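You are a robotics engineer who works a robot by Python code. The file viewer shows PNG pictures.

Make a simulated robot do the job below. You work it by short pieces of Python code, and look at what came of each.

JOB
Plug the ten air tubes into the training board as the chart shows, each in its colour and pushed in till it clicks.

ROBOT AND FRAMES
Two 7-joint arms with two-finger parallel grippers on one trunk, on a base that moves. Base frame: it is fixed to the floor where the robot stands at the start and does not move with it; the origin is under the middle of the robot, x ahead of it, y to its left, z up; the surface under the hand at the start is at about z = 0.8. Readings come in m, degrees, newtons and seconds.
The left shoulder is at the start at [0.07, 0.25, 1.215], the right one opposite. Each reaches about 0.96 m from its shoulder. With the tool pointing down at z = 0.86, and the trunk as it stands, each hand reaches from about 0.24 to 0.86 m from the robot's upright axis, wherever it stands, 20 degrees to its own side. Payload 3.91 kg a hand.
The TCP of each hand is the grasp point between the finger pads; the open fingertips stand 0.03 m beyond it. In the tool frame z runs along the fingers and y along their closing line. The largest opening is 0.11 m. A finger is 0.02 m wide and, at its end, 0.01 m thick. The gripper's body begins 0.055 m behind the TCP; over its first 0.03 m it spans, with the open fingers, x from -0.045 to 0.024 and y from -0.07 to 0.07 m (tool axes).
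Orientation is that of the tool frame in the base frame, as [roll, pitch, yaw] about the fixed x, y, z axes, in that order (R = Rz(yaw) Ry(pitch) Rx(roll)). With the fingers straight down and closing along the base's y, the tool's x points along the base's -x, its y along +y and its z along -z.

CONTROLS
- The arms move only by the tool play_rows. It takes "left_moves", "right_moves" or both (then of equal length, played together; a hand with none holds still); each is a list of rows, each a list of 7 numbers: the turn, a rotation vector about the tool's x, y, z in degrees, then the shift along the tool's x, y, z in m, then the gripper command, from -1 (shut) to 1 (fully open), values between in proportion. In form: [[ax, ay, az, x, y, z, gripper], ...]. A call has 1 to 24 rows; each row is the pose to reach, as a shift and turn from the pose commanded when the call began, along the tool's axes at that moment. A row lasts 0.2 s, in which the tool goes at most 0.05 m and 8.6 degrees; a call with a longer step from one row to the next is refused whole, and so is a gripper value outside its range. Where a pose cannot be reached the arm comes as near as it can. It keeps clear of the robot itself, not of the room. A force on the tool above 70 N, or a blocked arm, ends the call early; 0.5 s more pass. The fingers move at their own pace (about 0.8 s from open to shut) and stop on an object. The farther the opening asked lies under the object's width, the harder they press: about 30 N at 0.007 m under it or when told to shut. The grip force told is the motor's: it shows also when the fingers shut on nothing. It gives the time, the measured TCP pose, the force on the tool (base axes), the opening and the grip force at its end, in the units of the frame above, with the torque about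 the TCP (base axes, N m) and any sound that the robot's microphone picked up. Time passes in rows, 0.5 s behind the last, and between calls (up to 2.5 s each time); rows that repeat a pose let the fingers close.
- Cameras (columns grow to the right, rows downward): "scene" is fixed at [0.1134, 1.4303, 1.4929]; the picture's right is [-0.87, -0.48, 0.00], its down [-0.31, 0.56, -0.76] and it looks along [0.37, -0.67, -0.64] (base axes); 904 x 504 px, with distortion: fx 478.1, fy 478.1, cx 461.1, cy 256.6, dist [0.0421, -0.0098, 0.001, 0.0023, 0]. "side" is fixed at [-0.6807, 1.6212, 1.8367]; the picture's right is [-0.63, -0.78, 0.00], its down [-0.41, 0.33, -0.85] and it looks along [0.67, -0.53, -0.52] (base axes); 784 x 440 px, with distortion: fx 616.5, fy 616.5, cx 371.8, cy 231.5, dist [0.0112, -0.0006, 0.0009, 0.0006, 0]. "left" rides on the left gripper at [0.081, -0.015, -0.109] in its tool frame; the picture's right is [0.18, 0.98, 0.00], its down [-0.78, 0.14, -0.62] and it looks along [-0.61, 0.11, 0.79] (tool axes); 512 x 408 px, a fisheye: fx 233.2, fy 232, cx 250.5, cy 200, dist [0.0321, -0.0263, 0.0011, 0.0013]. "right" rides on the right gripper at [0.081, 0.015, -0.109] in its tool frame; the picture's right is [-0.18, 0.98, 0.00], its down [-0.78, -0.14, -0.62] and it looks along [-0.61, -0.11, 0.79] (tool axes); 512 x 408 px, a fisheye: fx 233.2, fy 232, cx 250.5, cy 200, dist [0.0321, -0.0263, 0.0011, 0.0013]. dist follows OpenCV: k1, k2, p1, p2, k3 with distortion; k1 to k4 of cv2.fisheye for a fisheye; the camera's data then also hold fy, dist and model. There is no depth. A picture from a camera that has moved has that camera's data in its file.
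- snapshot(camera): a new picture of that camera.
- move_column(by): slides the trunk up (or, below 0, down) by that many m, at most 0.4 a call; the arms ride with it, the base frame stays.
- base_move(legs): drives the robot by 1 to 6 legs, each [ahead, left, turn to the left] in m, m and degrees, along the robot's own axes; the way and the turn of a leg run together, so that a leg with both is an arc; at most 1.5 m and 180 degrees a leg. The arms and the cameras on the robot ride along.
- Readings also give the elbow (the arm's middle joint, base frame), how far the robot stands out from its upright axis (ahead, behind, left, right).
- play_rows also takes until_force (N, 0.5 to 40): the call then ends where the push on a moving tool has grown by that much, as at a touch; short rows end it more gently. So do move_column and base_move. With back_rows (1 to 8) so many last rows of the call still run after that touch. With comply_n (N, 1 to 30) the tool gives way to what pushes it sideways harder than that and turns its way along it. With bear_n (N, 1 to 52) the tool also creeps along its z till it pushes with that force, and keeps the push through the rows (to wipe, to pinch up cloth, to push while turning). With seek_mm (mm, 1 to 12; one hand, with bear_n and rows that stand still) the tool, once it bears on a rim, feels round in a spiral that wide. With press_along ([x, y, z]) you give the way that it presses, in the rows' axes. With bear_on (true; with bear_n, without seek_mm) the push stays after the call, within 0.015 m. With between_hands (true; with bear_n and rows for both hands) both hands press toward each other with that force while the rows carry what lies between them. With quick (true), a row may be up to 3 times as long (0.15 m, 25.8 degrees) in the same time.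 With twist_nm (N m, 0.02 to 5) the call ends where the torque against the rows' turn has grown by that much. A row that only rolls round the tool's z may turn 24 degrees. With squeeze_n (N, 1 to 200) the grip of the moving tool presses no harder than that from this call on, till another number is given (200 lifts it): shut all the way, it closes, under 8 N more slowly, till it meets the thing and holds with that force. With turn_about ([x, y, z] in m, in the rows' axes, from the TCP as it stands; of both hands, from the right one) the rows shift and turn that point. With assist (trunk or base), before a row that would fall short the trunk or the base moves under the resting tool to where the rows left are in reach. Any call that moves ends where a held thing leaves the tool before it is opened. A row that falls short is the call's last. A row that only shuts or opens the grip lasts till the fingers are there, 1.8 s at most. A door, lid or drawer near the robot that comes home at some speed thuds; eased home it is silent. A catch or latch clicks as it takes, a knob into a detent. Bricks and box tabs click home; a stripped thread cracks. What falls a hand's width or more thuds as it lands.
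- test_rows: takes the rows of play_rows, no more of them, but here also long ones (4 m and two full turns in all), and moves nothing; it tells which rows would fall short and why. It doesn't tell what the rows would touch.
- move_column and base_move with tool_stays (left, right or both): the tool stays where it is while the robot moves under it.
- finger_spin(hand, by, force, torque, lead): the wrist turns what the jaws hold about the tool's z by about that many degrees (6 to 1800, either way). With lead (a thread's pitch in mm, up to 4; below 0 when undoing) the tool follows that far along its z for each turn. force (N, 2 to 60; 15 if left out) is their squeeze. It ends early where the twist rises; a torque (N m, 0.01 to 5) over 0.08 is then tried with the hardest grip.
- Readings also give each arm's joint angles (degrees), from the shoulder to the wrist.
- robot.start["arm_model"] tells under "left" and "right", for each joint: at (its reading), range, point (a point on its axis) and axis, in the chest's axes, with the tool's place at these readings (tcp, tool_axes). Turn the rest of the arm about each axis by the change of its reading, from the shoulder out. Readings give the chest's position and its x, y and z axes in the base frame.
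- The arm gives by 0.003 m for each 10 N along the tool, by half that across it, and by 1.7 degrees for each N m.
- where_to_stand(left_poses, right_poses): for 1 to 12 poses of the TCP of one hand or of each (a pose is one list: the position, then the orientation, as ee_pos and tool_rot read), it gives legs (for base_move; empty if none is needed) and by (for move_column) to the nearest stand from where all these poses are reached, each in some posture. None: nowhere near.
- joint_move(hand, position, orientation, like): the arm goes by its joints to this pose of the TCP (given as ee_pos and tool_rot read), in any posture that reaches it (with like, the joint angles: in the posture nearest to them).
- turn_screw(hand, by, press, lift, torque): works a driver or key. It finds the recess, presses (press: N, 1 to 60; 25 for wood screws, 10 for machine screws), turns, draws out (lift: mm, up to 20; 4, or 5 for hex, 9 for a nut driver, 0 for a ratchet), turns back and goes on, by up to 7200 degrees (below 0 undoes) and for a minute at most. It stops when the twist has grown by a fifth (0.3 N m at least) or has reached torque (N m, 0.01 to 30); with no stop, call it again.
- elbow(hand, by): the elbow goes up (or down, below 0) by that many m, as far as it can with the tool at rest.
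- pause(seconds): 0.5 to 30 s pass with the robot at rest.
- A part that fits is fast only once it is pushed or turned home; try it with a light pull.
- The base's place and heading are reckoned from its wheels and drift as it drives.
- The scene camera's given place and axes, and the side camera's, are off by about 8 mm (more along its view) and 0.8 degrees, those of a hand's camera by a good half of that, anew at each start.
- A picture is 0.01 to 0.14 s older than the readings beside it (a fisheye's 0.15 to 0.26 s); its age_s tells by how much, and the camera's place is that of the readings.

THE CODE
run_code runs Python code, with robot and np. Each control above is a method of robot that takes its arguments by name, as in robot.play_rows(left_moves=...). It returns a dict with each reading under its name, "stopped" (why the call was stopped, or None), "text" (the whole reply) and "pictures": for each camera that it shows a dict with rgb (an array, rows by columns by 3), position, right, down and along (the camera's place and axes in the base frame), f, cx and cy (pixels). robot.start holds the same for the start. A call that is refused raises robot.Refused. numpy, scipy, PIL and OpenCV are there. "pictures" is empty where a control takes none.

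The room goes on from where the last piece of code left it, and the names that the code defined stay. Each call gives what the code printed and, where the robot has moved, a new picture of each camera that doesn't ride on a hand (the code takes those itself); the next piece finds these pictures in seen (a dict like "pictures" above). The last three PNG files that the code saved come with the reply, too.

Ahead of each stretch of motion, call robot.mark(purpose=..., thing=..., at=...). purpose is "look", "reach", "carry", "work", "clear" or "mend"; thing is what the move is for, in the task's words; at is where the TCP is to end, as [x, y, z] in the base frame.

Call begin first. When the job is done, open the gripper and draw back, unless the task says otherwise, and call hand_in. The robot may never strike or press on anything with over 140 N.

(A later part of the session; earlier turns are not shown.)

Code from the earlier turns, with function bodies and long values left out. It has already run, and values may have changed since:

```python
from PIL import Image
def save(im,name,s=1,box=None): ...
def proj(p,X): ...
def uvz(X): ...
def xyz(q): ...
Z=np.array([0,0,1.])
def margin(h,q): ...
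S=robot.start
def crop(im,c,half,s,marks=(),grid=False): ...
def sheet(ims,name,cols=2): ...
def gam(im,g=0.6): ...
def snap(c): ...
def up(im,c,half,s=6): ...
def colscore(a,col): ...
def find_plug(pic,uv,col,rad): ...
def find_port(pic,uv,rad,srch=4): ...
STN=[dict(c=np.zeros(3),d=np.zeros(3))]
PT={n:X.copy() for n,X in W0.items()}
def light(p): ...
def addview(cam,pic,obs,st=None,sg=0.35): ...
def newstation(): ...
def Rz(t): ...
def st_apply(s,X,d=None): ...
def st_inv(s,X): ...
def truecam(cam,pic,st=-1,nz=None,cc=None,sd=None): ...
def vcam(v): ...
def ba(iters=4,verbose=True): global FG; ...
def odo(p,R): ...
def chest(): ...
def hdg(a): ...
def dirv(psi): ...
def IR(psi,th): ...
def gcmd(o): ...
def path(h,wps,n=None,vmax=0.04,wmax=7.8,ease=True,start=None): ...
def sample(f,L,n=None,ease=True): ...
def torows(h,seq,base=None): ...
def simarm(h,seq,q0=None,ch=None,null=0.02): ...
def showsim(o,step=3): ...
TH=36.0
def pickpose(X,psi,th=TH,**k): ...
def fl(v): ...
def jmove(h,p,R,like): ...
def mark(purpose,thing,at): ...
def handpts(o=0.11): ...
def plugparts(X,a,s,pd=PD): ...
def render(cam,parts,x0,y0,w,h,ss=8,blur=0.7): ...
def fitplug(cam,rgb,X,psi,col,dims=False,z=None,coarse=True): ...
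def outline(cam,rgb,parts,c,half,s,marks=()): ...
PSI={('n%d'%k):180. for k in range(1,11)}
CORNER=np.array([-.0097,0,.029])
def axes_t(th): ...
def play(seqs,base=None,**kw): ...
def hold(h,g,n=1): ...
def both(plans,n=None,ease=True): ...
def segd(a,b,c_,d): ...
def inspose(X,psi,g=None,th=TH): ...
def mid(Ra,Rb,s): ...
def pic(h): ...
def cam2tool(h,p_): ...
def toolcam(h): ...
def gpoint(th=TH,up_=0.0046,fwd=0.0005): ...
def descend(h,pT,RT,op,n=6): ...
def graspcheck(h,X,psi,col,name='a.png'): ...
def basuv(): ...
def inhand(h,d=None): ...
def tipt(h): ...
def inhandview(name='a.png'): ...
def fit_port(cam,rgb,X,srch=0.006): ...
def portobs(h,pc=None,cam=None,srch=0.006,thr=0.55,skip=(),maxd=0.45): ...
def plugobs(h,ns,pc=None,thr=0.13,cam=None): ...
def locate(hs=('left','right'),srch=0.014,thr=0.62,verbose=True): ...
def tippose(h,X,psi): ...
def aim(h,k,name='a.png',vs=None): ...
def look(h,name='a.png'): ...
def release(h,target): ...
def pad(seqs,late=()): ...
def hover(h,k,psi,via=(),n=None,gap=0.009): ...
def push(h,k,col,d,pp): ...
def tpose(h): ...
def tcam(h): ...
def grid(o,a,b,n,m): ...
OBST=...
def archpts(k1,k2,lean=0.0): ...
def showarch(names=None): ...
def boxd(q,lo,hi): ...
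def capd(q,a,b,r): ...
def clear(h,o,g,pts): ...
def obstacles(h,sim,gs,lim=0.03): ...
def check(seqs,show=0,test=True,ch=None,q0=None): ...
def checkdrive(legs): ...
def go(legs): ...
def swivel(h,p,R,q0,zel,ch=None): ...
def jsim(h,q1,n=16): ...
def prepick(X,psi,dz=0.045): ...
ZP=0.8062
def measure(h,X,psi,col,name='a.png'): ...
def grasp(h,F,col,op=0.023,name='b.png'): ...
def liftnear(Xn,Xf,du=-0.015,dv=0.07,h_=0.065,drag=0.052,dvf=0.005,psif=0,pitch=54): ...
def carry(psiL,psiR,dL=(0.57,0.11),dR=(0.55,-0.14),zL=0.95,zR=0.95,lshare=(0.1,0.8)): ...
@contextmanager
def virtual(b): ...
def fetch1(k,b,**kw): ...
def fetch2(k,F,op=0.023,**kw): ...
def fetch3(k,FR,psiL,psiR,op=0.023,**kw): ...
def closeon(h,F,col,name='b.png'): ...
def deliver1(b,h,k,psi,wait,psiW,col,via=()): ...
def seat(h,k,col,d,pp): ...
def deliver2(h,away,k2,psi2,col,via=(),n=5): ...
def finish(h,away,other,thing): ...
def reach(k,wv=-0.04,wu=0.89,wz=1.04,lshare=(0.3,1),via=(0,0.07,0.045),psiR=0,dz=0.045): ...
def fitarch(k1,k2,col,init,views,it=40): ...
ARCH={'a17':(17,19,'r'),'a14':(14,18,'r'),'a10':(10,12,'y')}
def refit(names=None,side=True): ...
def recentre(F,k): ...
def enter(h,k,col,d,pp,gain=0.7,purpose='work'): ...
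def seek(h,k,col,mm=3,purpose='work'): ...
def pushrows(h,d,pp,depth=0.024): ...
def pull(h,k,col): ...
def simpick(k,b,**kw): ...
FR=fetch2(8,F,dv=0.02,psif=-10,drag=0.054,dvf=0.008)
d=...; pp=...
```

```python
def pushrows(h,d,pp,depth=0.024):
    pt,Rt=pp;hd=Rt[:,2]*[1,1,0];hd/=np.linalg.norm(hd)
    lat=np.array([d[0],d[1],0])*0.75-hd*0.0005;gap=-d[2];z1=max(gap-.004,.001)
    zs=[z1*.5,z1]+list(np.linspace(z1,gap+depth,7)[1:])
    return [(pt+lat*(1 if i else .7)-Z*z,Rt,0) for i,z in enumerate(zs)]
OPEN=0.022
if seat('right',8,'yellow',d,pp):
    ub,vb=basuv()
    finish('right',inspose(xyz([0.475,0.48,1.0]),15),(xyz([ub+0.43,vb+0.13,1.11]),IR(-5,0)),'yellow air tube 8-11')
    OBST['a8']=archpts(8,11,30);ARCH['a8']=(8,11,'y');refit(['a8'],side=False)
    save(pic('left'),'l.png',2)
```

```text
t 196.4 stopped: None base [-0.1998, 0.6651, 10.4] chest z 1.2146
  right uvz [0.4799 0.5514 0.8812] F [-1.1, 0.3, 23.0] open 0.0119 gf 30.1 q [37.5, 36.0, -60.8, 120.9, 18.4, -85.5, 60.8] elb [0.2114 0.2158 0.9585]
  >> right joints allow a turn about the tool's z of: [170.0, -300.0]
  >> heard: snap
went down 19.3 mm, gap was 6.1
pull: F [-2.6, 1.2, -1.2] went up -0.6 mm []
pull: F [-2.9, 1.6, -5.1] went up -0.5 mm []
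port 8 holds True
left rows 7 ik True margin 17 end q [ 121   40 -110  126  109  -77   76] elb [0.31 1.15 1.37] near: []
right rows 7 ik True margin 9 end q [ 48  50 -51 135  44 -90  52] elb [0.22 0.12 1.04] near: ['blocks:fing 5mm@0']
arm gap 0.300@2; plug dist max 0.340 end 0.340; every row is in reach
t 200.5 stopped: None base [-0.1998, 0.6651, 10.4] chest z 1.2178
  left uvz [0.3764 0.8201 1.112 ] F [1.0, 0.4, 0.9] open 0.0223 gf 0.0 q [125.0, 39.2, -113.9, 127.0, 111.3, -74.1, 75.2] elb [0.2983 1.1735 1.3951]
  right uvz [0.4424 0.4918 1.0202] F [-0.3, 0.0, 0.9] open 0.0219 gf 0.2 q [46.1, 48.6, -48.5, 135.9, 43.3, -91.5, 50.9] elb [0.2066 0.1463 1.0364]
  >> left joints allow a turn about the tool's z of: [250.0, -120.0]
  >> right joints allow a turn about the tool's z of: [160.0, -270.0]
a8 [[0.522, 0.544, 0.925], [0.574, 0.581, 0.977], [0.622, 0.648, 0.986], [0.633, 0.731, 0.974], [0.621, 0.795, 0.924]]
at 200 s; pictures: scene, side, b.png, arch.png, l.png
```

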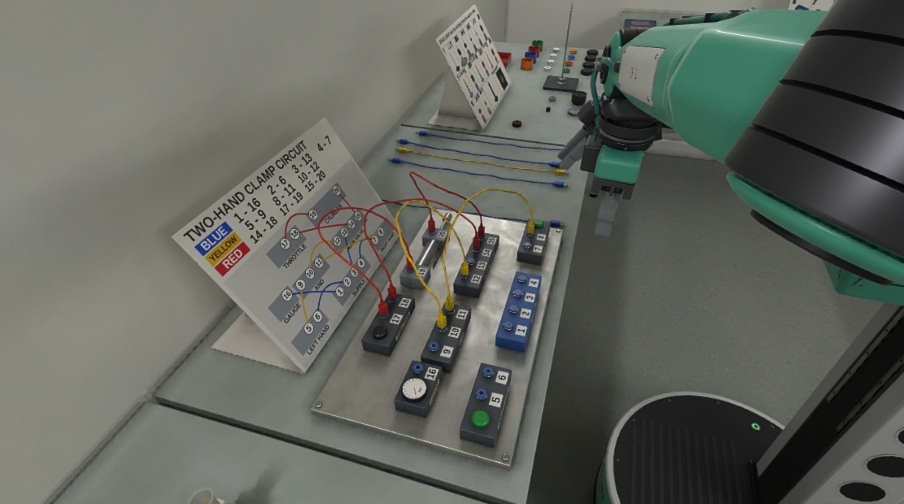

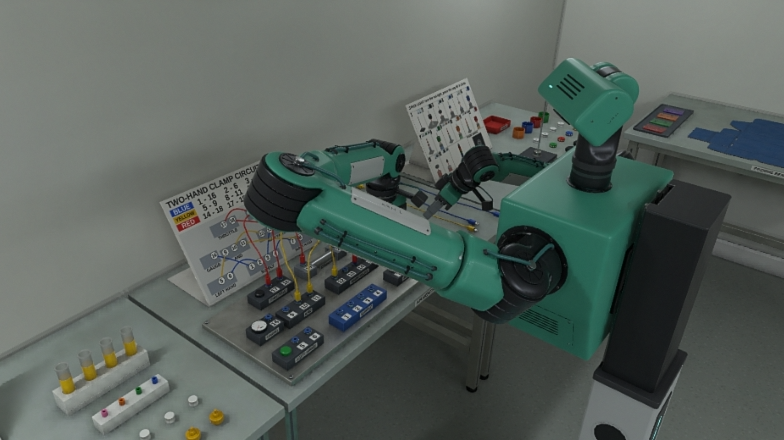

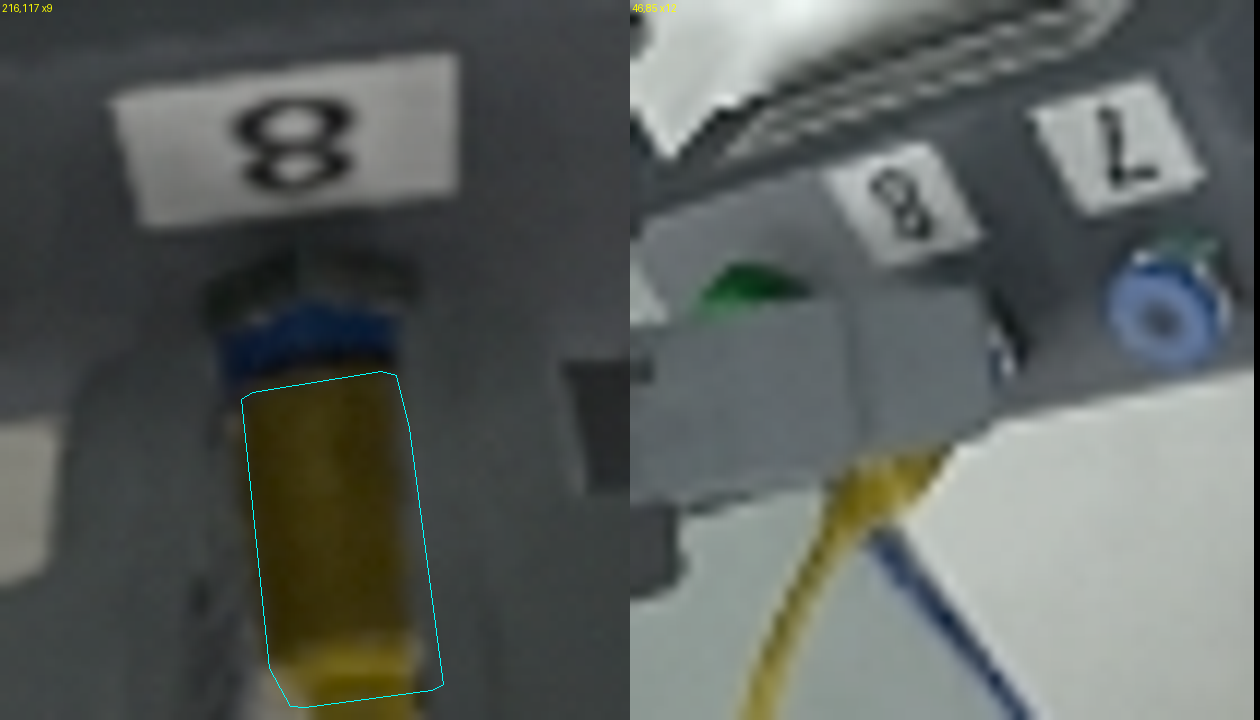

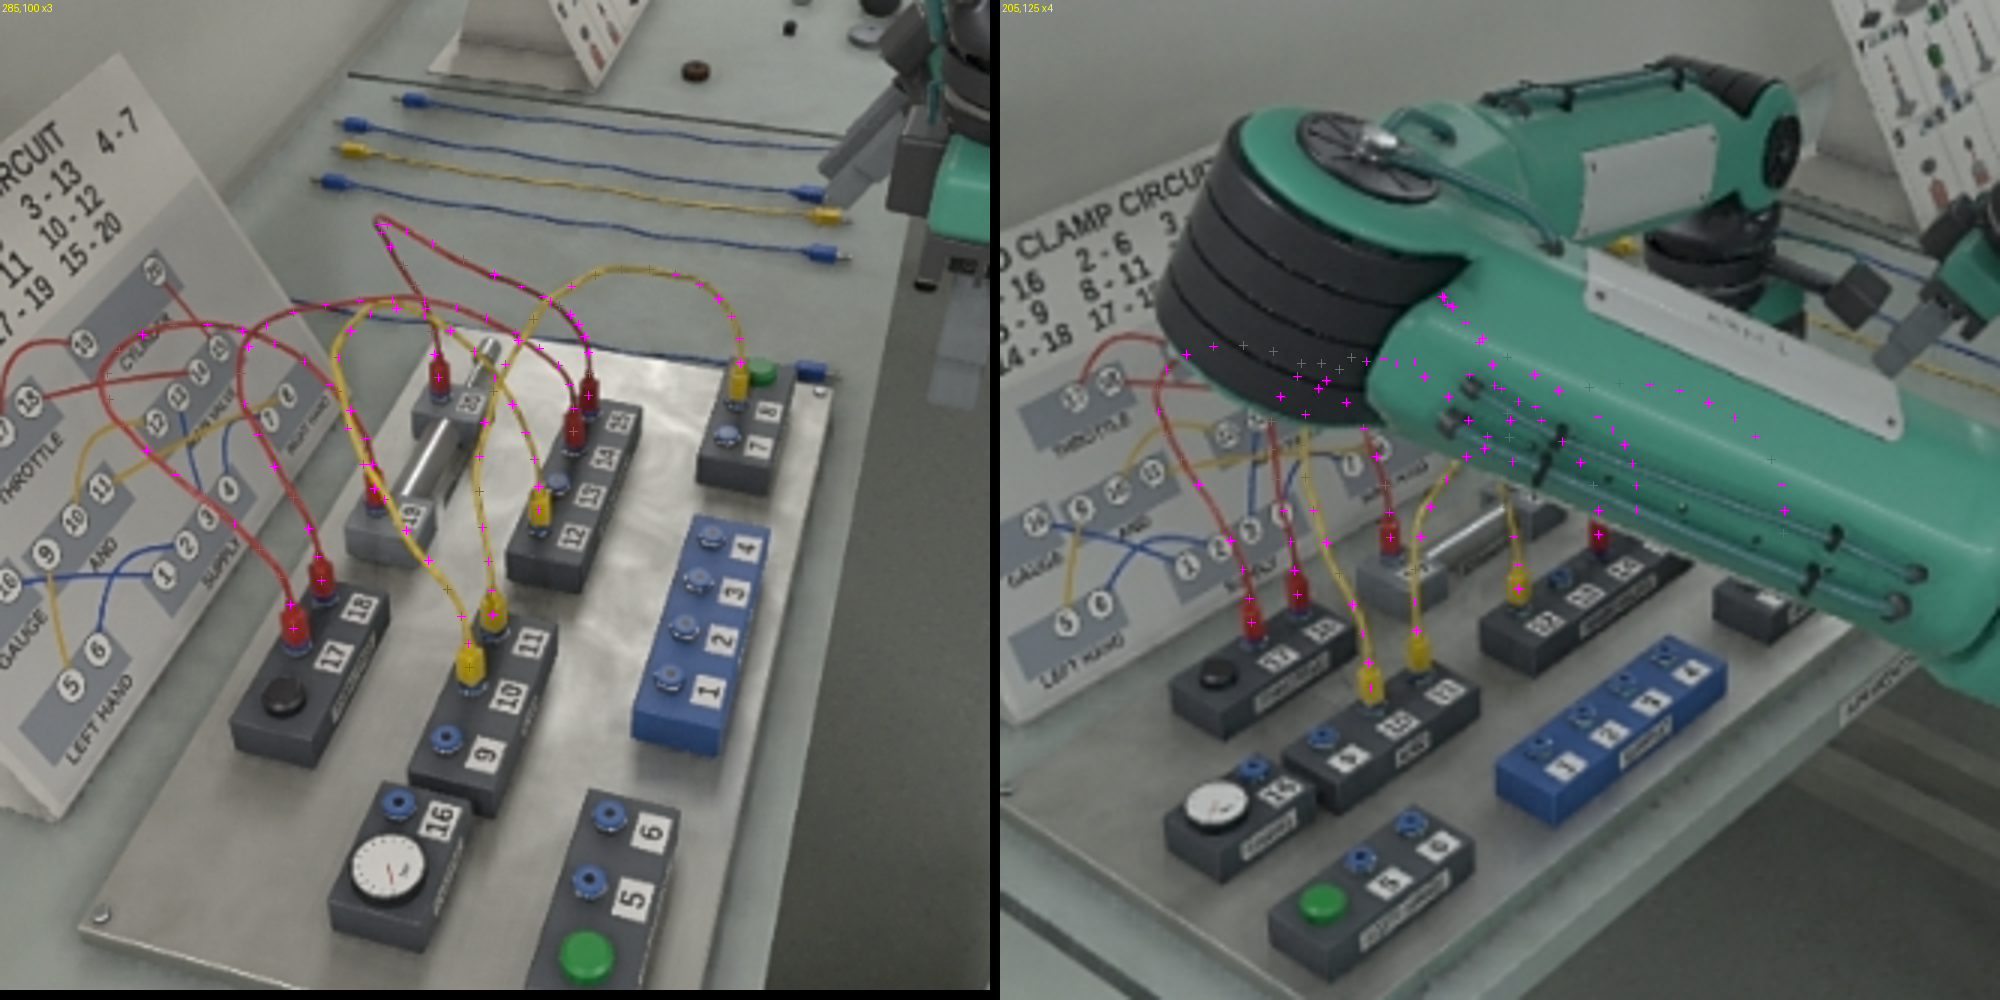

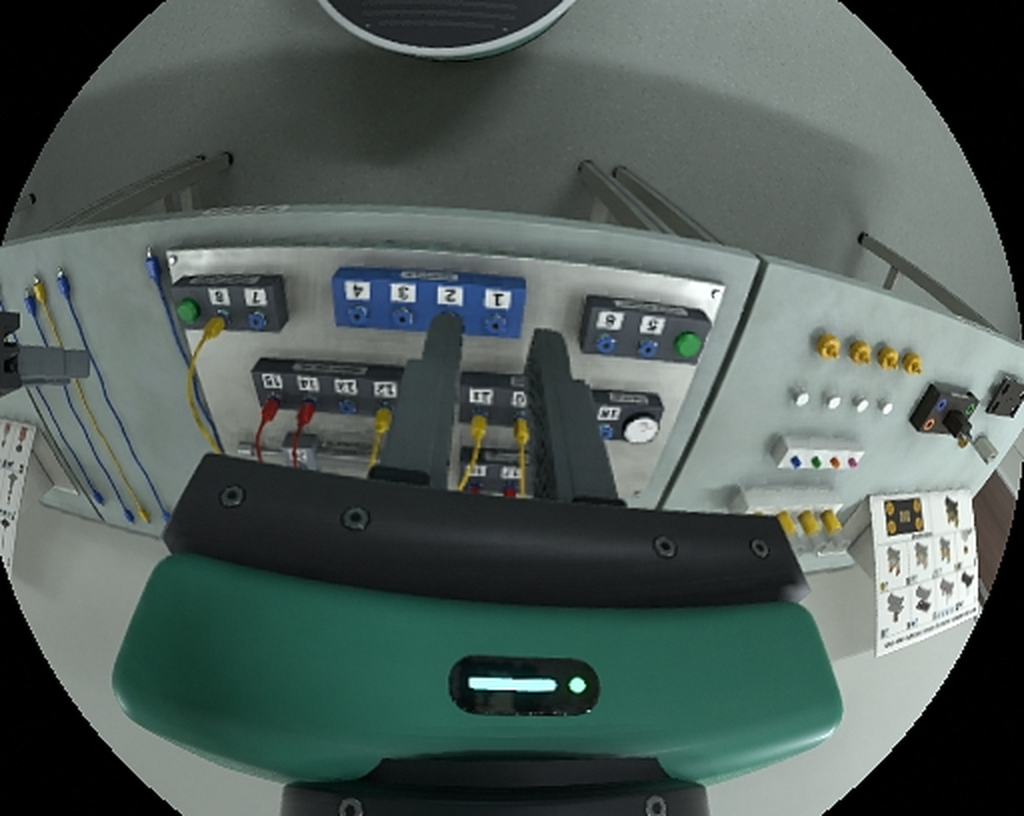

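```python
import inspect, types
names=[n for n,v in globals().items() if isinstance(v,types.FunctionType)]
Image.fromarray(snap('scene')['rgb']).resize((1808,1008),Image.BICUBIC).save('s.png')
Image.fromarray(snap('side')['rgb']).resize((1568,880),Image.BICUBIC).save('d.png')
sheet([Image.fromarray(gam(pic(h),.8)).resize((1024,816),Image.BICUBIC) for h in ('left','right')],'h.png')
```

```text
at 200 s; pictures: s.png, d.png
```

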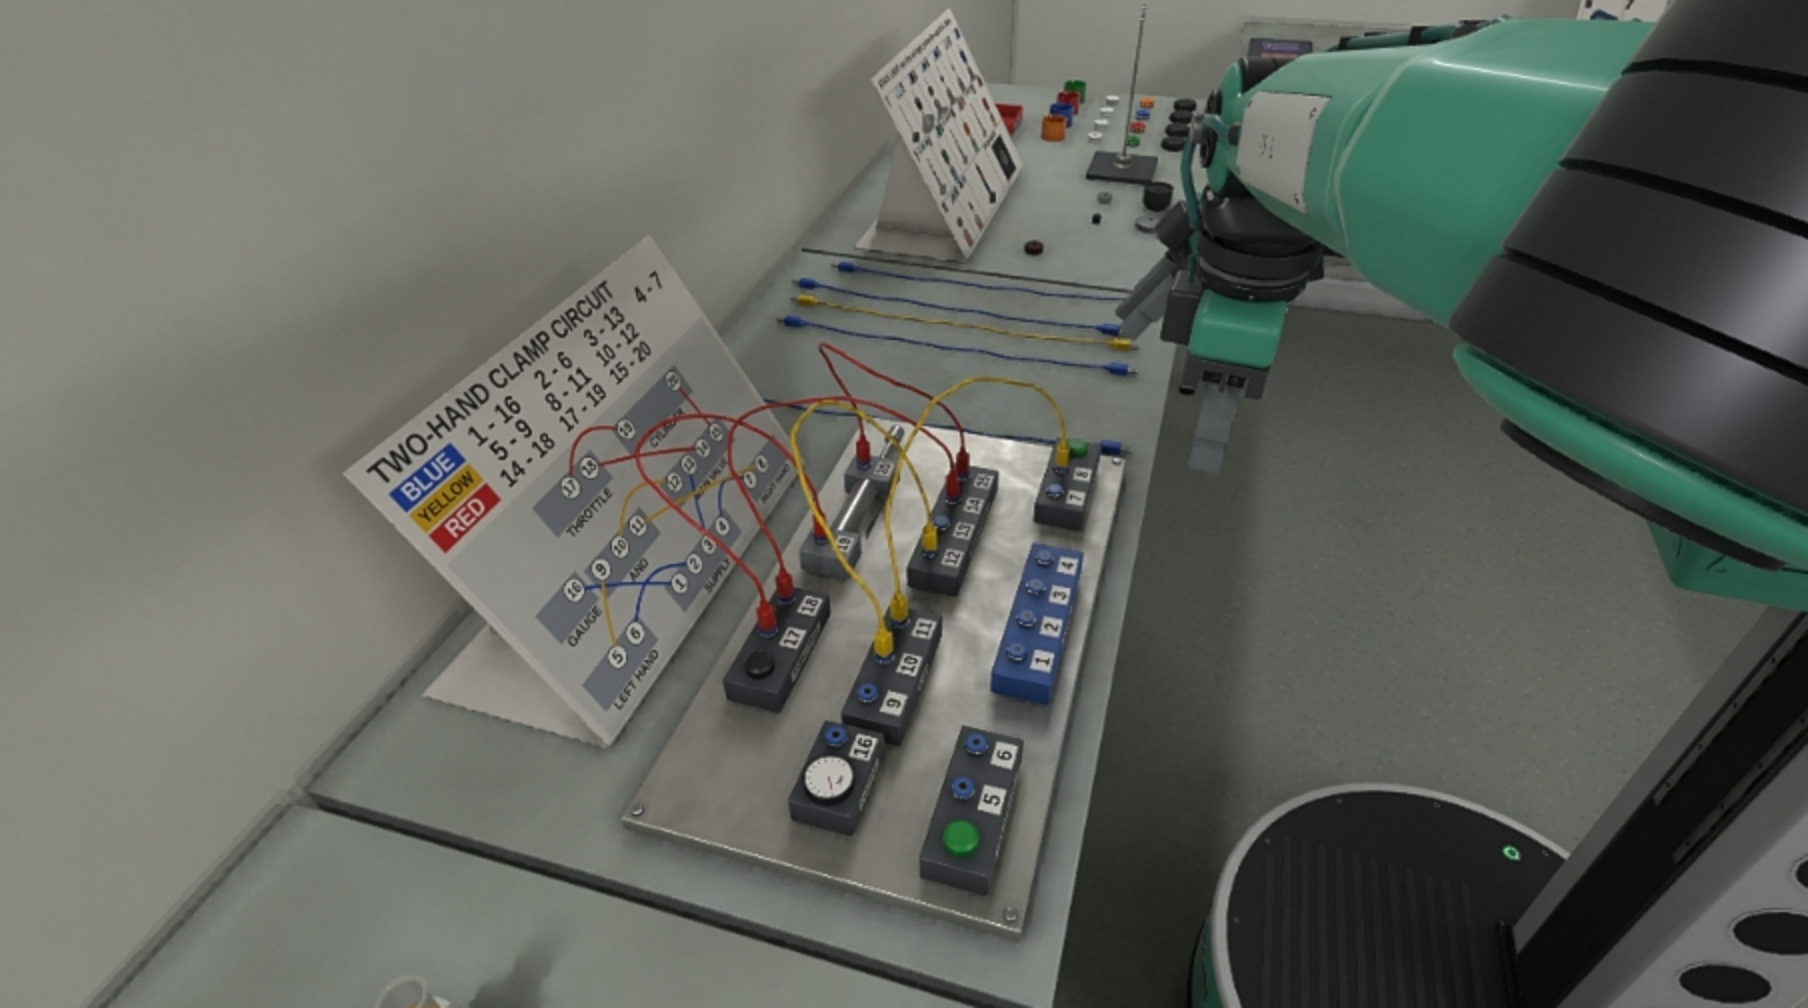

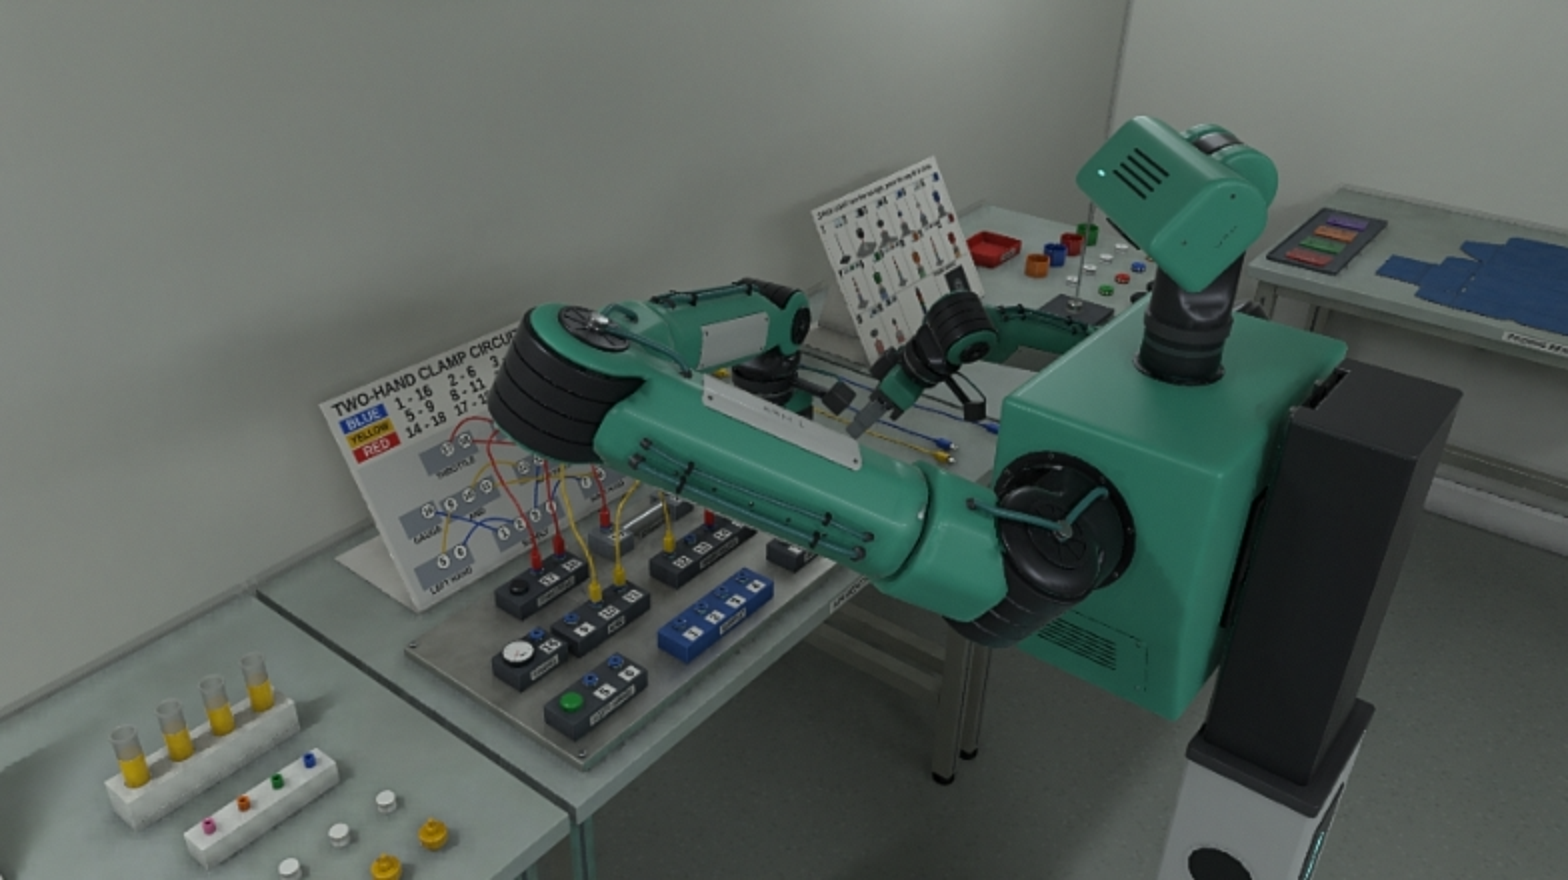

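```python
print(basuv(), S['left_joint angles'],S['right_joint angles'], S['chest position'])
print({k:np.round(uvz(v),3).tolist() for k,v in PT.items() if k[0] in 'nf' and k[1:] in('10','6','4','3','1')}, {k:v for k,v in PSI.items() if k[1:] in('10','6','4','3','1')})
print('gpoint',gpoint(),CORNER,TH,ZP)
for b in[(0.125,0.45),(0.125,0.38),(0.125,0.32),(0.115,0.27)]:
    try:simpick(10,b,wv=-0.06,via=(0,0.0,0.06))
    except AssertionError as e:print('assert',e)
    print()
```

```text
[-0.0461  0.6693] [125.0, 39.2, -113.9, 127.0, 111.3, -74.1, 75.2] [46.1, 48.6, -48.5, 135.9, 43.3, -91.5, 50.9] [-0.1998, 0.6668, 1.2178]
{'n1': [0.471, 0.054, 0.806], 'n3': [0.51, 0.15, 0.807], 'n4': [0.49, 0.187, 0.807], 'n6': [0.485, 0.251, 0.807], 'n10': [0.471, 0.429, 0.807], 'f1': [0.936, 0.066, 0.806], 'f3': [0.975, 0.134, 0.806], 'f4': [0.956, 0.186, 0.807], 'f6': [0.95, 0.249, 0.807], 'f10': [0.936, 0.449, 0.806]} {'n1': 180.0, 'n3': 181, 'n4': 180.0, 'n6': 180.0, 'n10': np.float64(181.37466383600355), 'f1': 0.0, 'f3': -2, 'f4': 0.0, 'f6': 0.0, 'f10': 0.0}
gpoint [-0.0057  0.      0.0267] [-0.0097  0.      0.029 ] 36.0 0.8062
(0.125, 0.45)
drive left near: []
drive right near: []
left rows 22 ik True margin 18 end q [  75   14 -107   90  129  -84   70] elb [0.57 0.77 1.11] near: ['blocks:fing 10mm@21', 'a15:fore 26mm@21', 'a8:fore 14mm@21']
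right rows 22 ik True margin 10 end q [  91   21 -101   87   36  -64  -96] elb [0.57 0.07 1.22] near: []
arm gap 0.108@15; plug dist max 0.471 end 0.471; every row is in reach
at grasp [0.57 0.77 1.09] ['blocks:body 9mm@1', 'a15:fore 2mm@1', 'a8:fore -20mm@1']

(0.125, 0.38)
drive left near: []
drive right near: []
left rows 22 ik True margin 18 end q [  77   23 -109   97  128  -84   67] elb [0.56 0.76 1.13] near: ['blocks:fing 10mm@21', 'a8:fore 20mm@21']
right rows 22 ik True margin 10 end q [  92   12 -103   81   38  -65  -93] elb [0.58 0.06 1.23] near: []
arm gap 0.117@15; plug dist max 0.471 end 0.471; every row is in reach
at grasp [0.56 0.76 1.1 ] ['blocks:body 9mm@1', 'a15:fore 14mm@1', 'a8:fore -13mm@1']

(0.125, 0.32)
drive left near: []
drive right near: []
left rows 22 ik True margin 18 end q [  79   31 -112  101  127  -85   63] elb [0.54 0.75 1.14] near: ['blocks:fing 10mm@21', 'a8:fore 26mm@21']
right rows 22 ik True margin 10 end q [  92    3 -104   74   40  -66  -92] elb [0.59 0.06 1.23] near: []
arm gap 0.126@15; plug dist max 0.471 end 0.471; every row is in reach
at grasp [0.54 0.74 1.11] ['blocks:body 9mm@1', 'a15:fore 27mm@1', 'a8:fore -7mm@1']

(0.115, 0.27)
drive left near: []
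drive right near: []
left rows 22 ik True margin 18 end q [  80   36 -113  101  126  -88   58] elb [0.51 0.74 1.15] near: ['blocks:fing 10mm@21']
right rows 22 ik True margin 10 end q [  91   -4 -103   64   42  -65  -94] elb [0.58 0.06 1.22] near: []
arm gap 0.133@16; plug dist max 0.471 end 0.471; every row is in reach
at grasp [0.51 0.73 1.13] ['blocks:body 9mm@1', 'a8:fore 0mm@1']
at 200 s; pictures: scene, side
```

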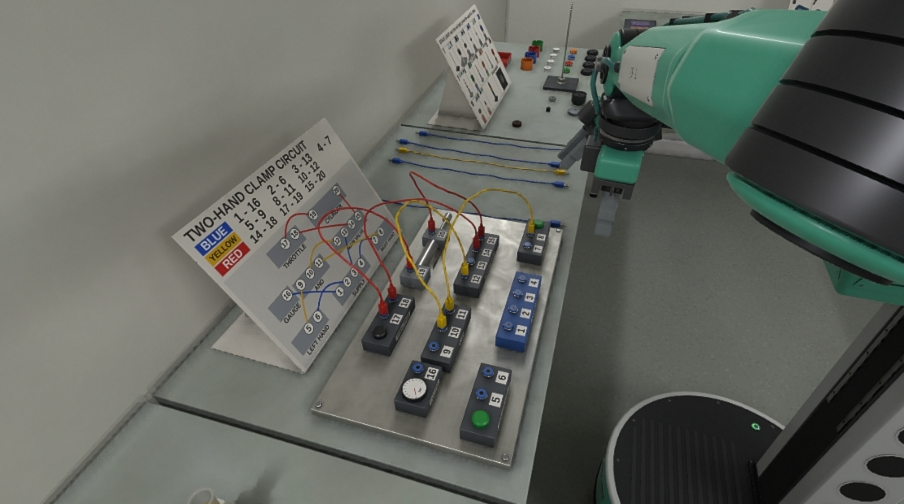

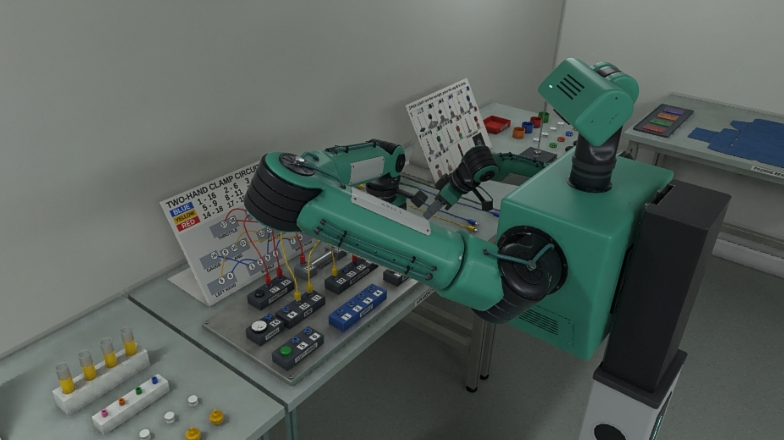

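```python
pT,RT=pickpose(PT['n10'],PSI['n10'],up_=0.0047)
for b in[(0.125,0.45),(0.125,0.38),(0.125,0.32)]:
    with virtual(b):
        seqs=reach(10,wv=-0.06,via=(0,0,0.06));s=simarm('left',seqs['left']);q0=s[-1]['q']
        for ze in(1.15,1.2,1.25,1.3):
            q=swivel('left',pT,RT,q0,ze);o=simarm('left',[(pT,RT,.02)],q0=q,null=0)
            print(b,ze,np.round(q).astype(int),round(margin('left',q)),np.round(uvz(o[0]['elb']),2),np.round(uvz(o[0]['wr']),3),obstacles('left',o,[.02],0.05))
print(robot.start['arm_model']['left'].keys() if isinstance(robot.start['arm_model']['left'],dict) else '')
print(uvz(np.array(S['left_elbow'])),uvz(np.array(S['right_elbow'])))
```

```text
(0.125, 0.45) 1.15 [  81    8 -122   86  139  -74   59] 25 [0.59 0.73 1.15] [0.643 0.433 0.938] ['blocks:body 9mm@0', 'a15:fore 34mm@0', 'a8:fore 15mm@0']
(0.125, 0.45) 1.2 [  89    2 -135   86  153  -68   49] 11 [0.59 0.69 1.2 ] [0.643 0.433 0.938] ['blocks:body 9mm@0', 'a8:body 39mm@0']
(0.125, 0.45) 1.25 [  90    1 -137   86  155  -68   48] 9 [0.59 0.68 1.21] [0.643 0.433 0.938] ['blocks:body 9mm@0', 'a8:body 39mm@0']
(0.125, 0.45) 1.3 [  90    1 -137   86  155  -68   48] 9 [0.59 0.68 1.21] [0.643 0.433 0.938] ['blocks:body 9mm@0', 'a8:body 39mm@0']
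(0.125, 0.38) 1.15 [  81   18 -122   92  134  -76   58] 25 [0.58 0.73 1.15] [0.643 0.433 0.938] ['blocks:body 9mm@0', 'a15:fore 38mm@0', 'a8:fore 14mm@0']
(0.125, 0.38) 1.2 [  89   12 -135   92  146  -69   49] 12 [0.59 0.69 1.2 ] [0.643 0.433 0.938] ['blocks:body 9mm@0', 'a8:body 39mm@0']
(0.125, 0.38) 1.25 [  91   10 -138   92  150  -68   46] 9 [0.59 0.68 1.21] [0.643 0.433 0.938] ['blocks:body 9mm@0', 'a8:body 39mm@0']
(0.125, 0.38) 1.3 [  91   10 -138   92  150  -68   46] 9 [0.59 0.68 1.21] [0.643 0.433 0.938] ['blocks:body 9mm@0', 'a8:body 39mm@0']
(0.125, 0.32) 1.15 [  81   26 -122   96  130  -79   56] 25 [0.56 0.73 1.15] [0.643 0.433 0.938] ['blocks:body 9mm@0', 'a15:fore 42mm@0', 'a8:fore 13mm@0']
(0.125, 0.32) 1.2 [  89   20 -134   96  141  -71   48] 13 [0.58 0.69 1.2 ] [0.643 0.433 0.938] ['blocks:body 9mm@0', 'a8:body 39mm@0']
(0.125, 0.32) 1.25 [  92   18 -139   96  145  -69   45] 8 [0.58 0.67 1.22] [0.643 0.433 0.938] ['blocks:body 9mm@0', 'a8:body 39mm@0']
(0.125, 0.32) 1.3 [  92   18 -139   96  145  -69   45] 8 [0.58 0.67 1.22] [0.643 0.433 0.938] ['blocks:body 9mm@0', 'a8:body 39mm@0']
dict_keys(['at', 'range', 'point', 'axis', 'slides', 'tcp', 'tool_axes'])
[0.2983 1.1735 1.3951] [0.2066 0.1463 1.0364]
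at 200 s; pictures: none, as the robot has not moved
```

```python
b=(0.125,0.40)
with virtual(b):
    seqs=reach(10,wv=-0.07,via=(0,0,0.06));sl=simarm('left',seqs['left']);sr=simarm('right',seqs['right'])
    qL=swivel('left',pT,RT,sl[-1]['q'],1.19)
    Xn=PT['n10'];g=gpoint()
    for dv,h_ in[(0,.065),(0.02,.075),(0.0,.08),(-0.02,.065)]:
        R1=IR(-8,0);X1=Xn+xyz([-.015,dv,h_]);p1=X1-R1@g;Rm=mid(RT,R1,.12);pm=Xn+xyz([-.005,dv*.05,.03])-Rm@g
        f_,L=path('left',[(pm,Rm,0),(p1,R1,0)],start=(pT,RT,0));s=simarm('left',sample(f_,L),q0=qL)
        print(dv,h_,len(s),all(o['ok'] for o in s),round(min(margin('left',o['q']) for o in s)),np.round(uvz(s[-1]['elb']),2),obstacles('left',s,[0]*len(s),.04))
    for psif in(-6,0,6):
        Xe=PT['f10']+xyz([-.05,0,0]);pR,RR=pickpose(Xe,psif)
        f_,L=path('right',[(pR+Z*.05,RR,.04),(pR,RR,.023)],start=(*seqs['right'][-1][:2],.04));s2=simarm('right',sample(f_,L),q0=sr[-1]['q'])
        print('R',psif,all(o['ok'] for o in s2),round(min(margin('right',o['q']) for o in s2)),np.round(uvz(s2[-1]['elb']),2),np.round(uvz(s2[-1]['wr']),3),obstacles('right',s2,[.03]*len(s2),.05))
for n in('a15','a8','a14','a10'):print(n,np.round(uvz(OBST[n][0:41:4]),3).tolist())
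print(np.round(uvz(PT['p20']),3),np.round(uvz(PT['p15']),3),np.round(uvz(PT['p8']),3),np.round(uvz(PT['p12']),3),np.round(uvz(PT['p14']),3))
```

```text
0 0.065 8 True 10 [0.56 0.63 1.38] ['blocks:fing 16mm@0', 'a8:body 39mm@0']
0.02 0.075 8 True 9 [0.56 0.65 1.39] ['blocks:fing 16mm@0', 'a8:body 38mm@0']
0.0 0.08 8 True 11 [0.56 0.64 1.39] ['blocks:fing 16mm@0', 'a8:body 39mm@0']
-0.02 0.065 8 True 11 [0.56 0.61 1.38] ['blocks:fing 17mm@0', 'a8:body 39mm@0']
R -6 True 23 [0.57 0.16 1.09] [0.715 0.467 0.938] ['chart1:body 26mm@6', 'blocks:body 38mm@6']
R 0 True 26 [0.57 0.14 1.09] [0.714 0.449 0.938] ['chart1:body 34mm@6', 'blocks:body 48mm@6']
R 6 True 28 [0.57 0.13 1.09] [0.715 0.432 0.938] ['chart1:body 42mm@6']
a15 [[0.613, 0.58, 0.884], [0.614, 0.592, 0.923], [0.617, 0.617, 0.957], [0.627, 0.645, 0.987], [0.652, 0.667, 1.013], [0.69, 0.671, 1.029], [0.726, 0.652, 1.026], [0.743, 0.624, 1.001], [0.738, 0.603, 0.965], [0.728, 0.593, 0.926], [0.725, 0.589, 0.884]]
a8 [[0.513, 0.539, 0.884], [0.522, 0.544, 0.925], [0.544, 0.559, 0.957], [0.574, 0.581, 0.977], [0.603, 0.611, 0.986], [0.622, 0.648, 0.986], [0.631, 0.69, 0.982], [0.633, 0.731, 0.974], [0.631, 0.768, 0.955], [0.621, 0.795, 0.924], [0.613, 0.804, 0.884]]
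a14 [[0.613, 0.622, 0.884], [0.622, 0.629, 0.923], [0.648, 0.64, 0.953], [0.686, 0.645, 0.968], [0.727, 0.652, 0.971], [0.765, 0.673, 0.973], [0.79, 0.708, 0.976], [0.788, 0.749, 0.968], [0.766, 0.781, 0.95], [0.738, 0.799, 0.922], [0.723, 0.806, 0.884]]
a10 [[0.613, 0.848, 0.884], [0.624, 0.848, 0.925], [0.646, 0.846, 0.961], [0.672, 0.836, 0.993], [0.694, 0.812, 1.02], [0.702, 0.773, 1.033], [0.69, 0.734, 1.024], [0.666, 0.711, 0.998], [0.641, 0.704, 0.964], [0.622, 0.705, 0.925], [0.613, 0.706, 0.884]]
[0.723 0.589 0.852] [0.613 0.58  0.852] [0.513 0.539 0.852] [0.613 0.706 0.852] [0.613 0.622 0.852]
at 200 s; pictures: none, as the robot has not moved
```

```python
F=fetch1(10,[(0.125,0.40)],wv=-0.075,wu=0.89,wz=1.04,via=(0,0.0,0.06),psiR=2)
print(uvz(st_apply(STN[-1],np.array(S['left_elbow']))))
```

```text
base [0.127 0.407] hdg 10.7 stopped None
left rows 22 ik True margin 18 end q [  76   20 -109   95  128  -83   68] elb [0.57 0.77 1.12] near: ['blocks:fing 10mm@21', 'a8:fore 18mm@21']
right rows 22 ik True margin 10 end q [  91   18 -102   86   37  -63  -95] elb [0.58 0.04 1.22] near: []
arm gap 0.124@15; plug dist max 0.472 end 0.472; every row is in reach
t 207.5 stopped: None base [0.0226, 0.4353, 10.7] chest z 1.2203
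  left uvz [0.4782 0.4358 0.8712] F [-0.9, 1.0, 0.1] open 0.0401 gf 0.1 q [83.8, 17.1, -118.5, 96.0, 135.5, -76.7, 63.5] elb [0.5794 0.7532 1.1729]
  right uvz [0.8765 0.3743 1.0393] F [0.1, 0.2, -0.1] open 0.0388 gf 0.2 q [89.9, 19.1, -99.6, 87.9, 35.5, -64.8, -96.5] elb [0.5601 0.0441 1.2161]
  >> left joints allow a turn about the tool's z of: [250.0, -130.0]
  >> right joints allow a turn about the tool's z of: [280.0, -110.0]
plug [0.4711 0.4307 0.8062] moved [0.5 1.5] psi 182.3 rms 0.09
[0.5858 0.748  1.1729]
at 207 s; pictures: scene, side, a.png
```

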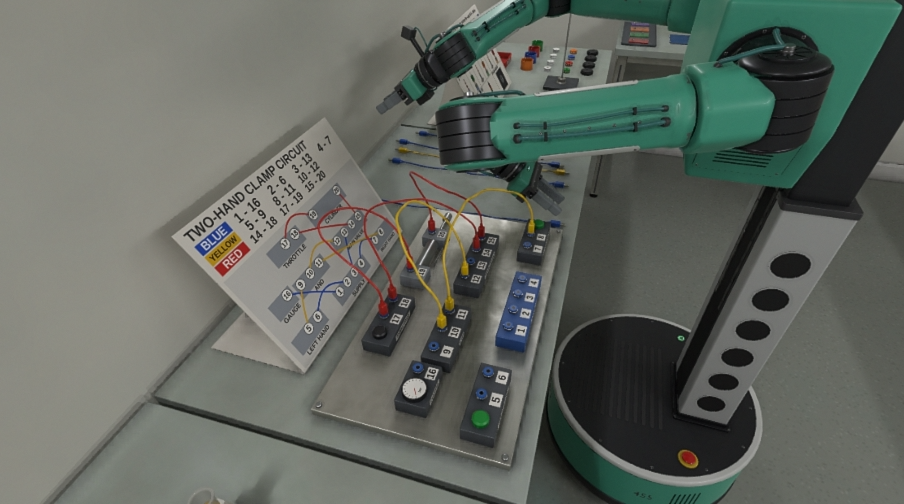

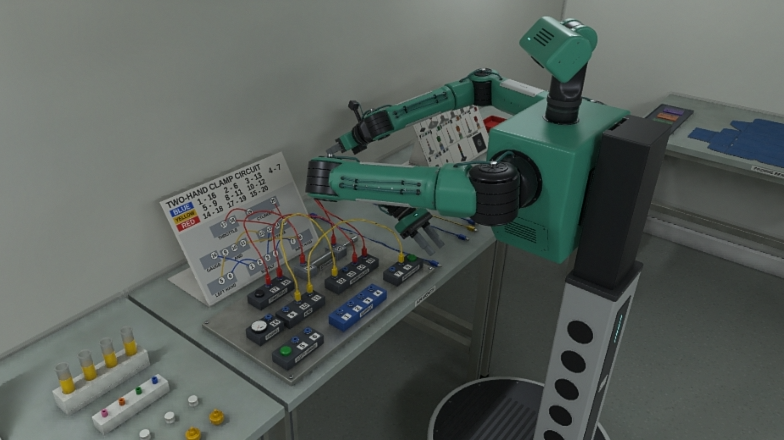

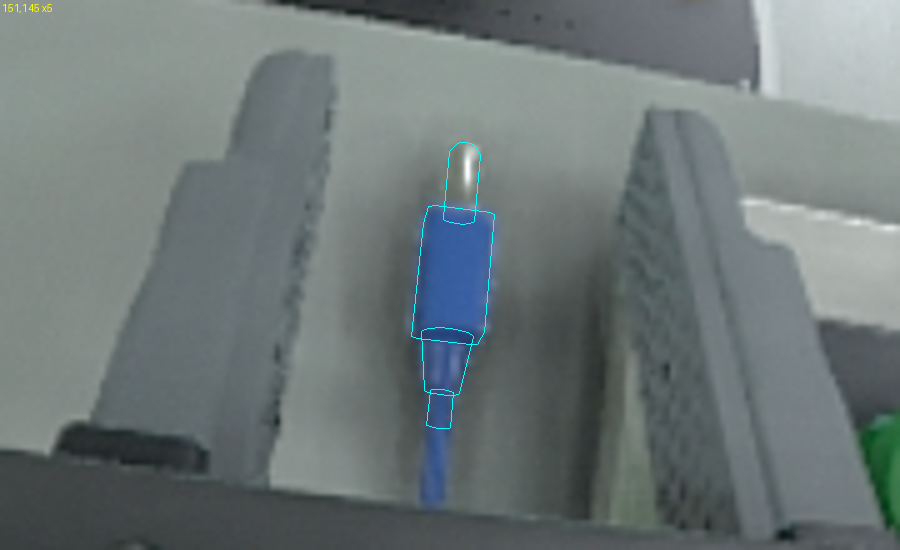

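```python
recentre(F,10)
pT,RT=pickpose(F['X'],F['psi'],up_=0.0047)
check({'left':descend('left',pT,RT,0.02)})
cam=tcam('left')
edge=xyz(np.array([[u,0.460,0.815] for u in np.arange(.44,.56,.01)]))
btn=xyz(np.array([[.508+.015*np.cos(t),.497+.015*np.sin(t),.855] for t in np.linspace(0,6.28,12)]))
crop(gam(pic('left'),.7),(290,210),(130,110),4,[tuple(x) for x in proj(cam,np.r_[edge,btn])]).save('a.png')
q=(OBST['blocks']-pT)@RT;d=boxd(q,[-.045,-.07,-.11],[.024,.07,-.055]);i=np.argsort(d)[:5];print(np.round(uvz(OBST['blocks'][i]),3),d[i],np.round(q[i],3))
qb=(btn-pT)@RT;print('button',boxd(qb,[-.045,-.07,-.11],[.024,.07,-.055]).min(),np.round(qb.mean(0),3))
im=snap('side');crop(gam(im,.8),(410,245),(60,45),8).save('b.png')
```

```text
left rows 6 ik True margin 29 end q [  75   18 -114   92  128  -79   64] elb [0.57 0.75 1.12] near: ['blocks:body 7mm@5', 'a15:fore 16mm@5', 'a8:fore -5mm@5']
arm gap 0.206@0; plug dist max 0.489 end 0.489; every row is in reach
[[0.532 0.5   0.844]
 [0.532 0.489 0.844]
 [0.532 0.479 0.844]
 [0.532 0.468 0.844]
 [0.532 0.51  0.844]] [0.0075 0.0078 0.0082 0.0085 0.0113] [[-0.013  0.068 -0.048]
 [-0.013  0.057 -0.047]
 [-0.012  0.047 -0.047]
 [-0.012  0.036 -0.046]
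 [-0.013  0.079 -0.048]]
button 0.008381614196136575 [ 0.01   0.066 -0.035]
at 207 s; pictures: scene, side, a.png, b.png
```

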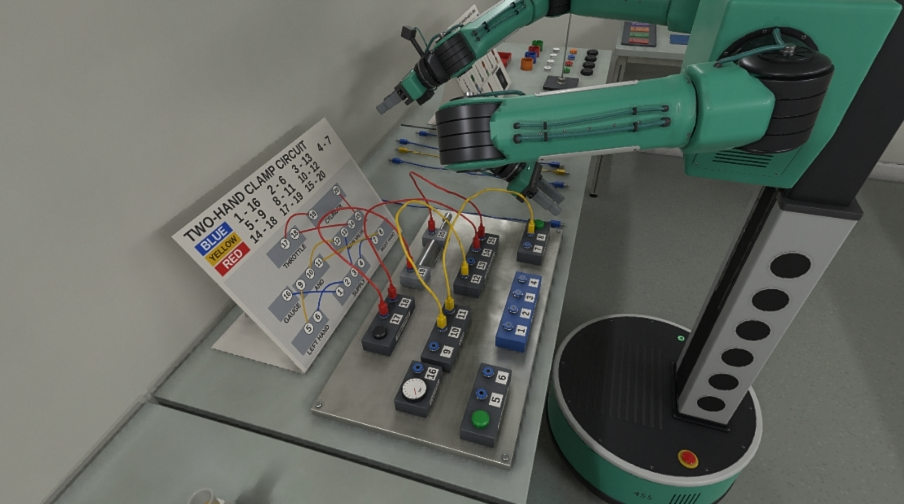

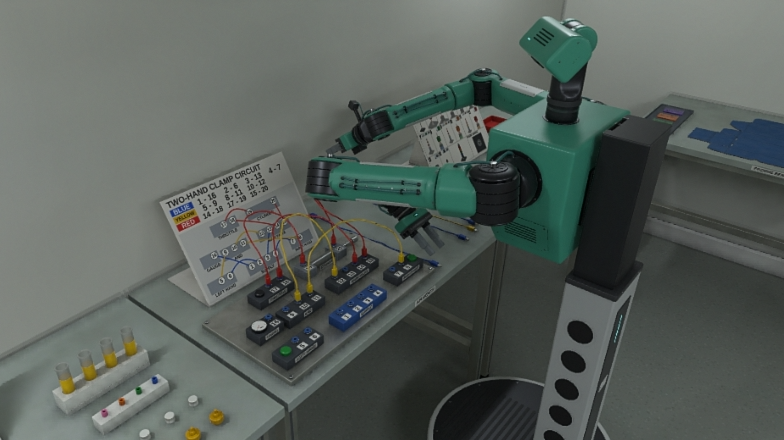

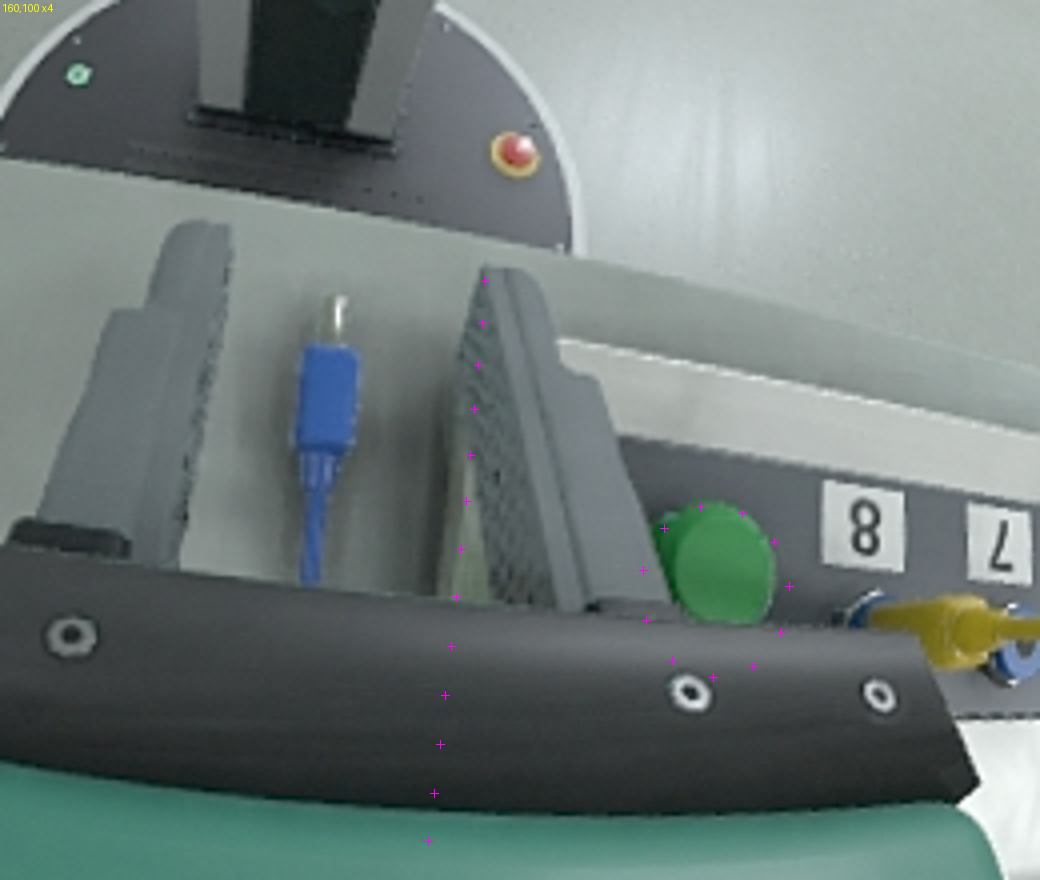

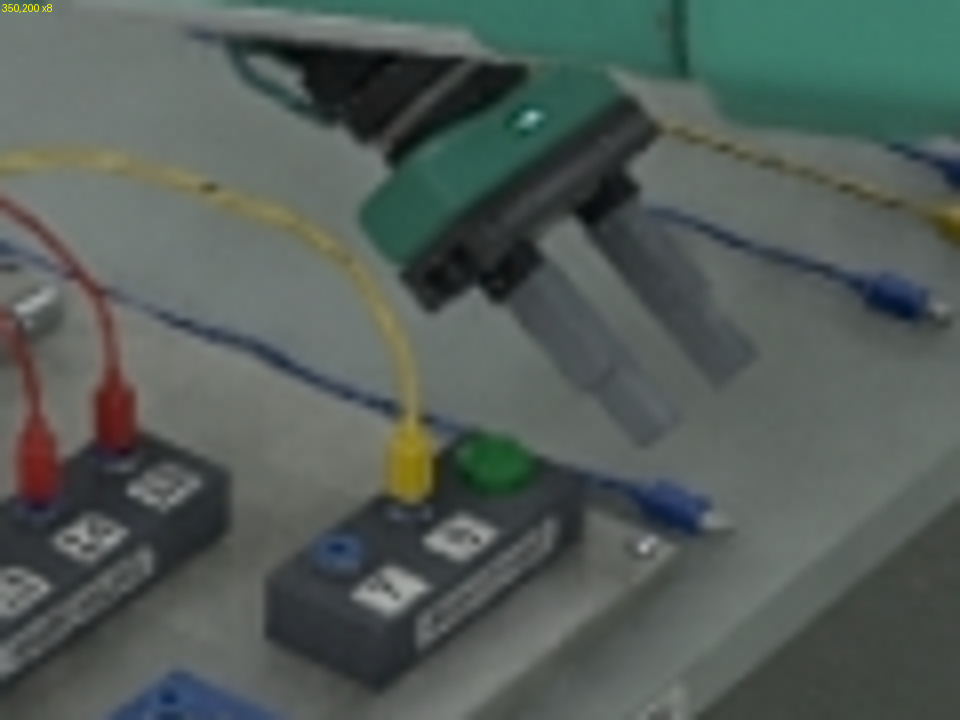

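```python
FR=fetch2(10,F,op=0.02,dv=0.0,h_=0.068,psif=1,drag=0.05,dvf=-0.002)
```

```text
left along 0.3 side 0.1 up 4.7 dpsi -0.1 rms 0.11 pitch -0.16 F [-0.2, 0.2, 0.0] stopped None
closed: opening 0.0121 grip 30.1 F [-0.2, -0.5, 0.6]
left rows 9 ik True margin 13 end q [  99   13 -123  131   76  -61  112] elb [0.59 0.72 1.27] near: ['blocks:fing 16mm@0', 'a8:fore 22mm@0']
right rows 9 ik True margin 29 end q [  74    6 -103   74   20  -63  -87] elb [0.58 0.12 1.11] near: []
arm gap 0.195@4; plug dist max 0.484 end 0.431; every row is in reach
t 212.5 stopped: None base [0.0225, 0.4353, 10.7] chest z 1.2198
  left uvz [0.4375 0.4365 0.9024] F [-0.5, 0.3, 0.5] open 0.0121 gf 29.6 q [108.0, 6.5, -129.4, 131.2, 78.8, -50.4, 114.9] elb [0.5756 0.6842 1.3325]
  right uvz [0.8589 0.4492 0.8794] F [-0.7, 0.1, 0.3] open 0.044 gf 0.0 q [76.2, 6.5, -105.3, 74.8, 21.5, -62.6, -84.6] elb [0.5622 0.1268 1.1177]
  >> left joints allow a turn about the tool's z of: [290.0, -60.0]
  >> right joints allow a turn about the tool's z of: [230.0, -120.0]
plug [0.8838 0.4462 0.8062] moved [-2.  -1.3] psi 4.2 rms 0.08
at 213 s; pictures: scene, side, b.png, c.png, a.png
```

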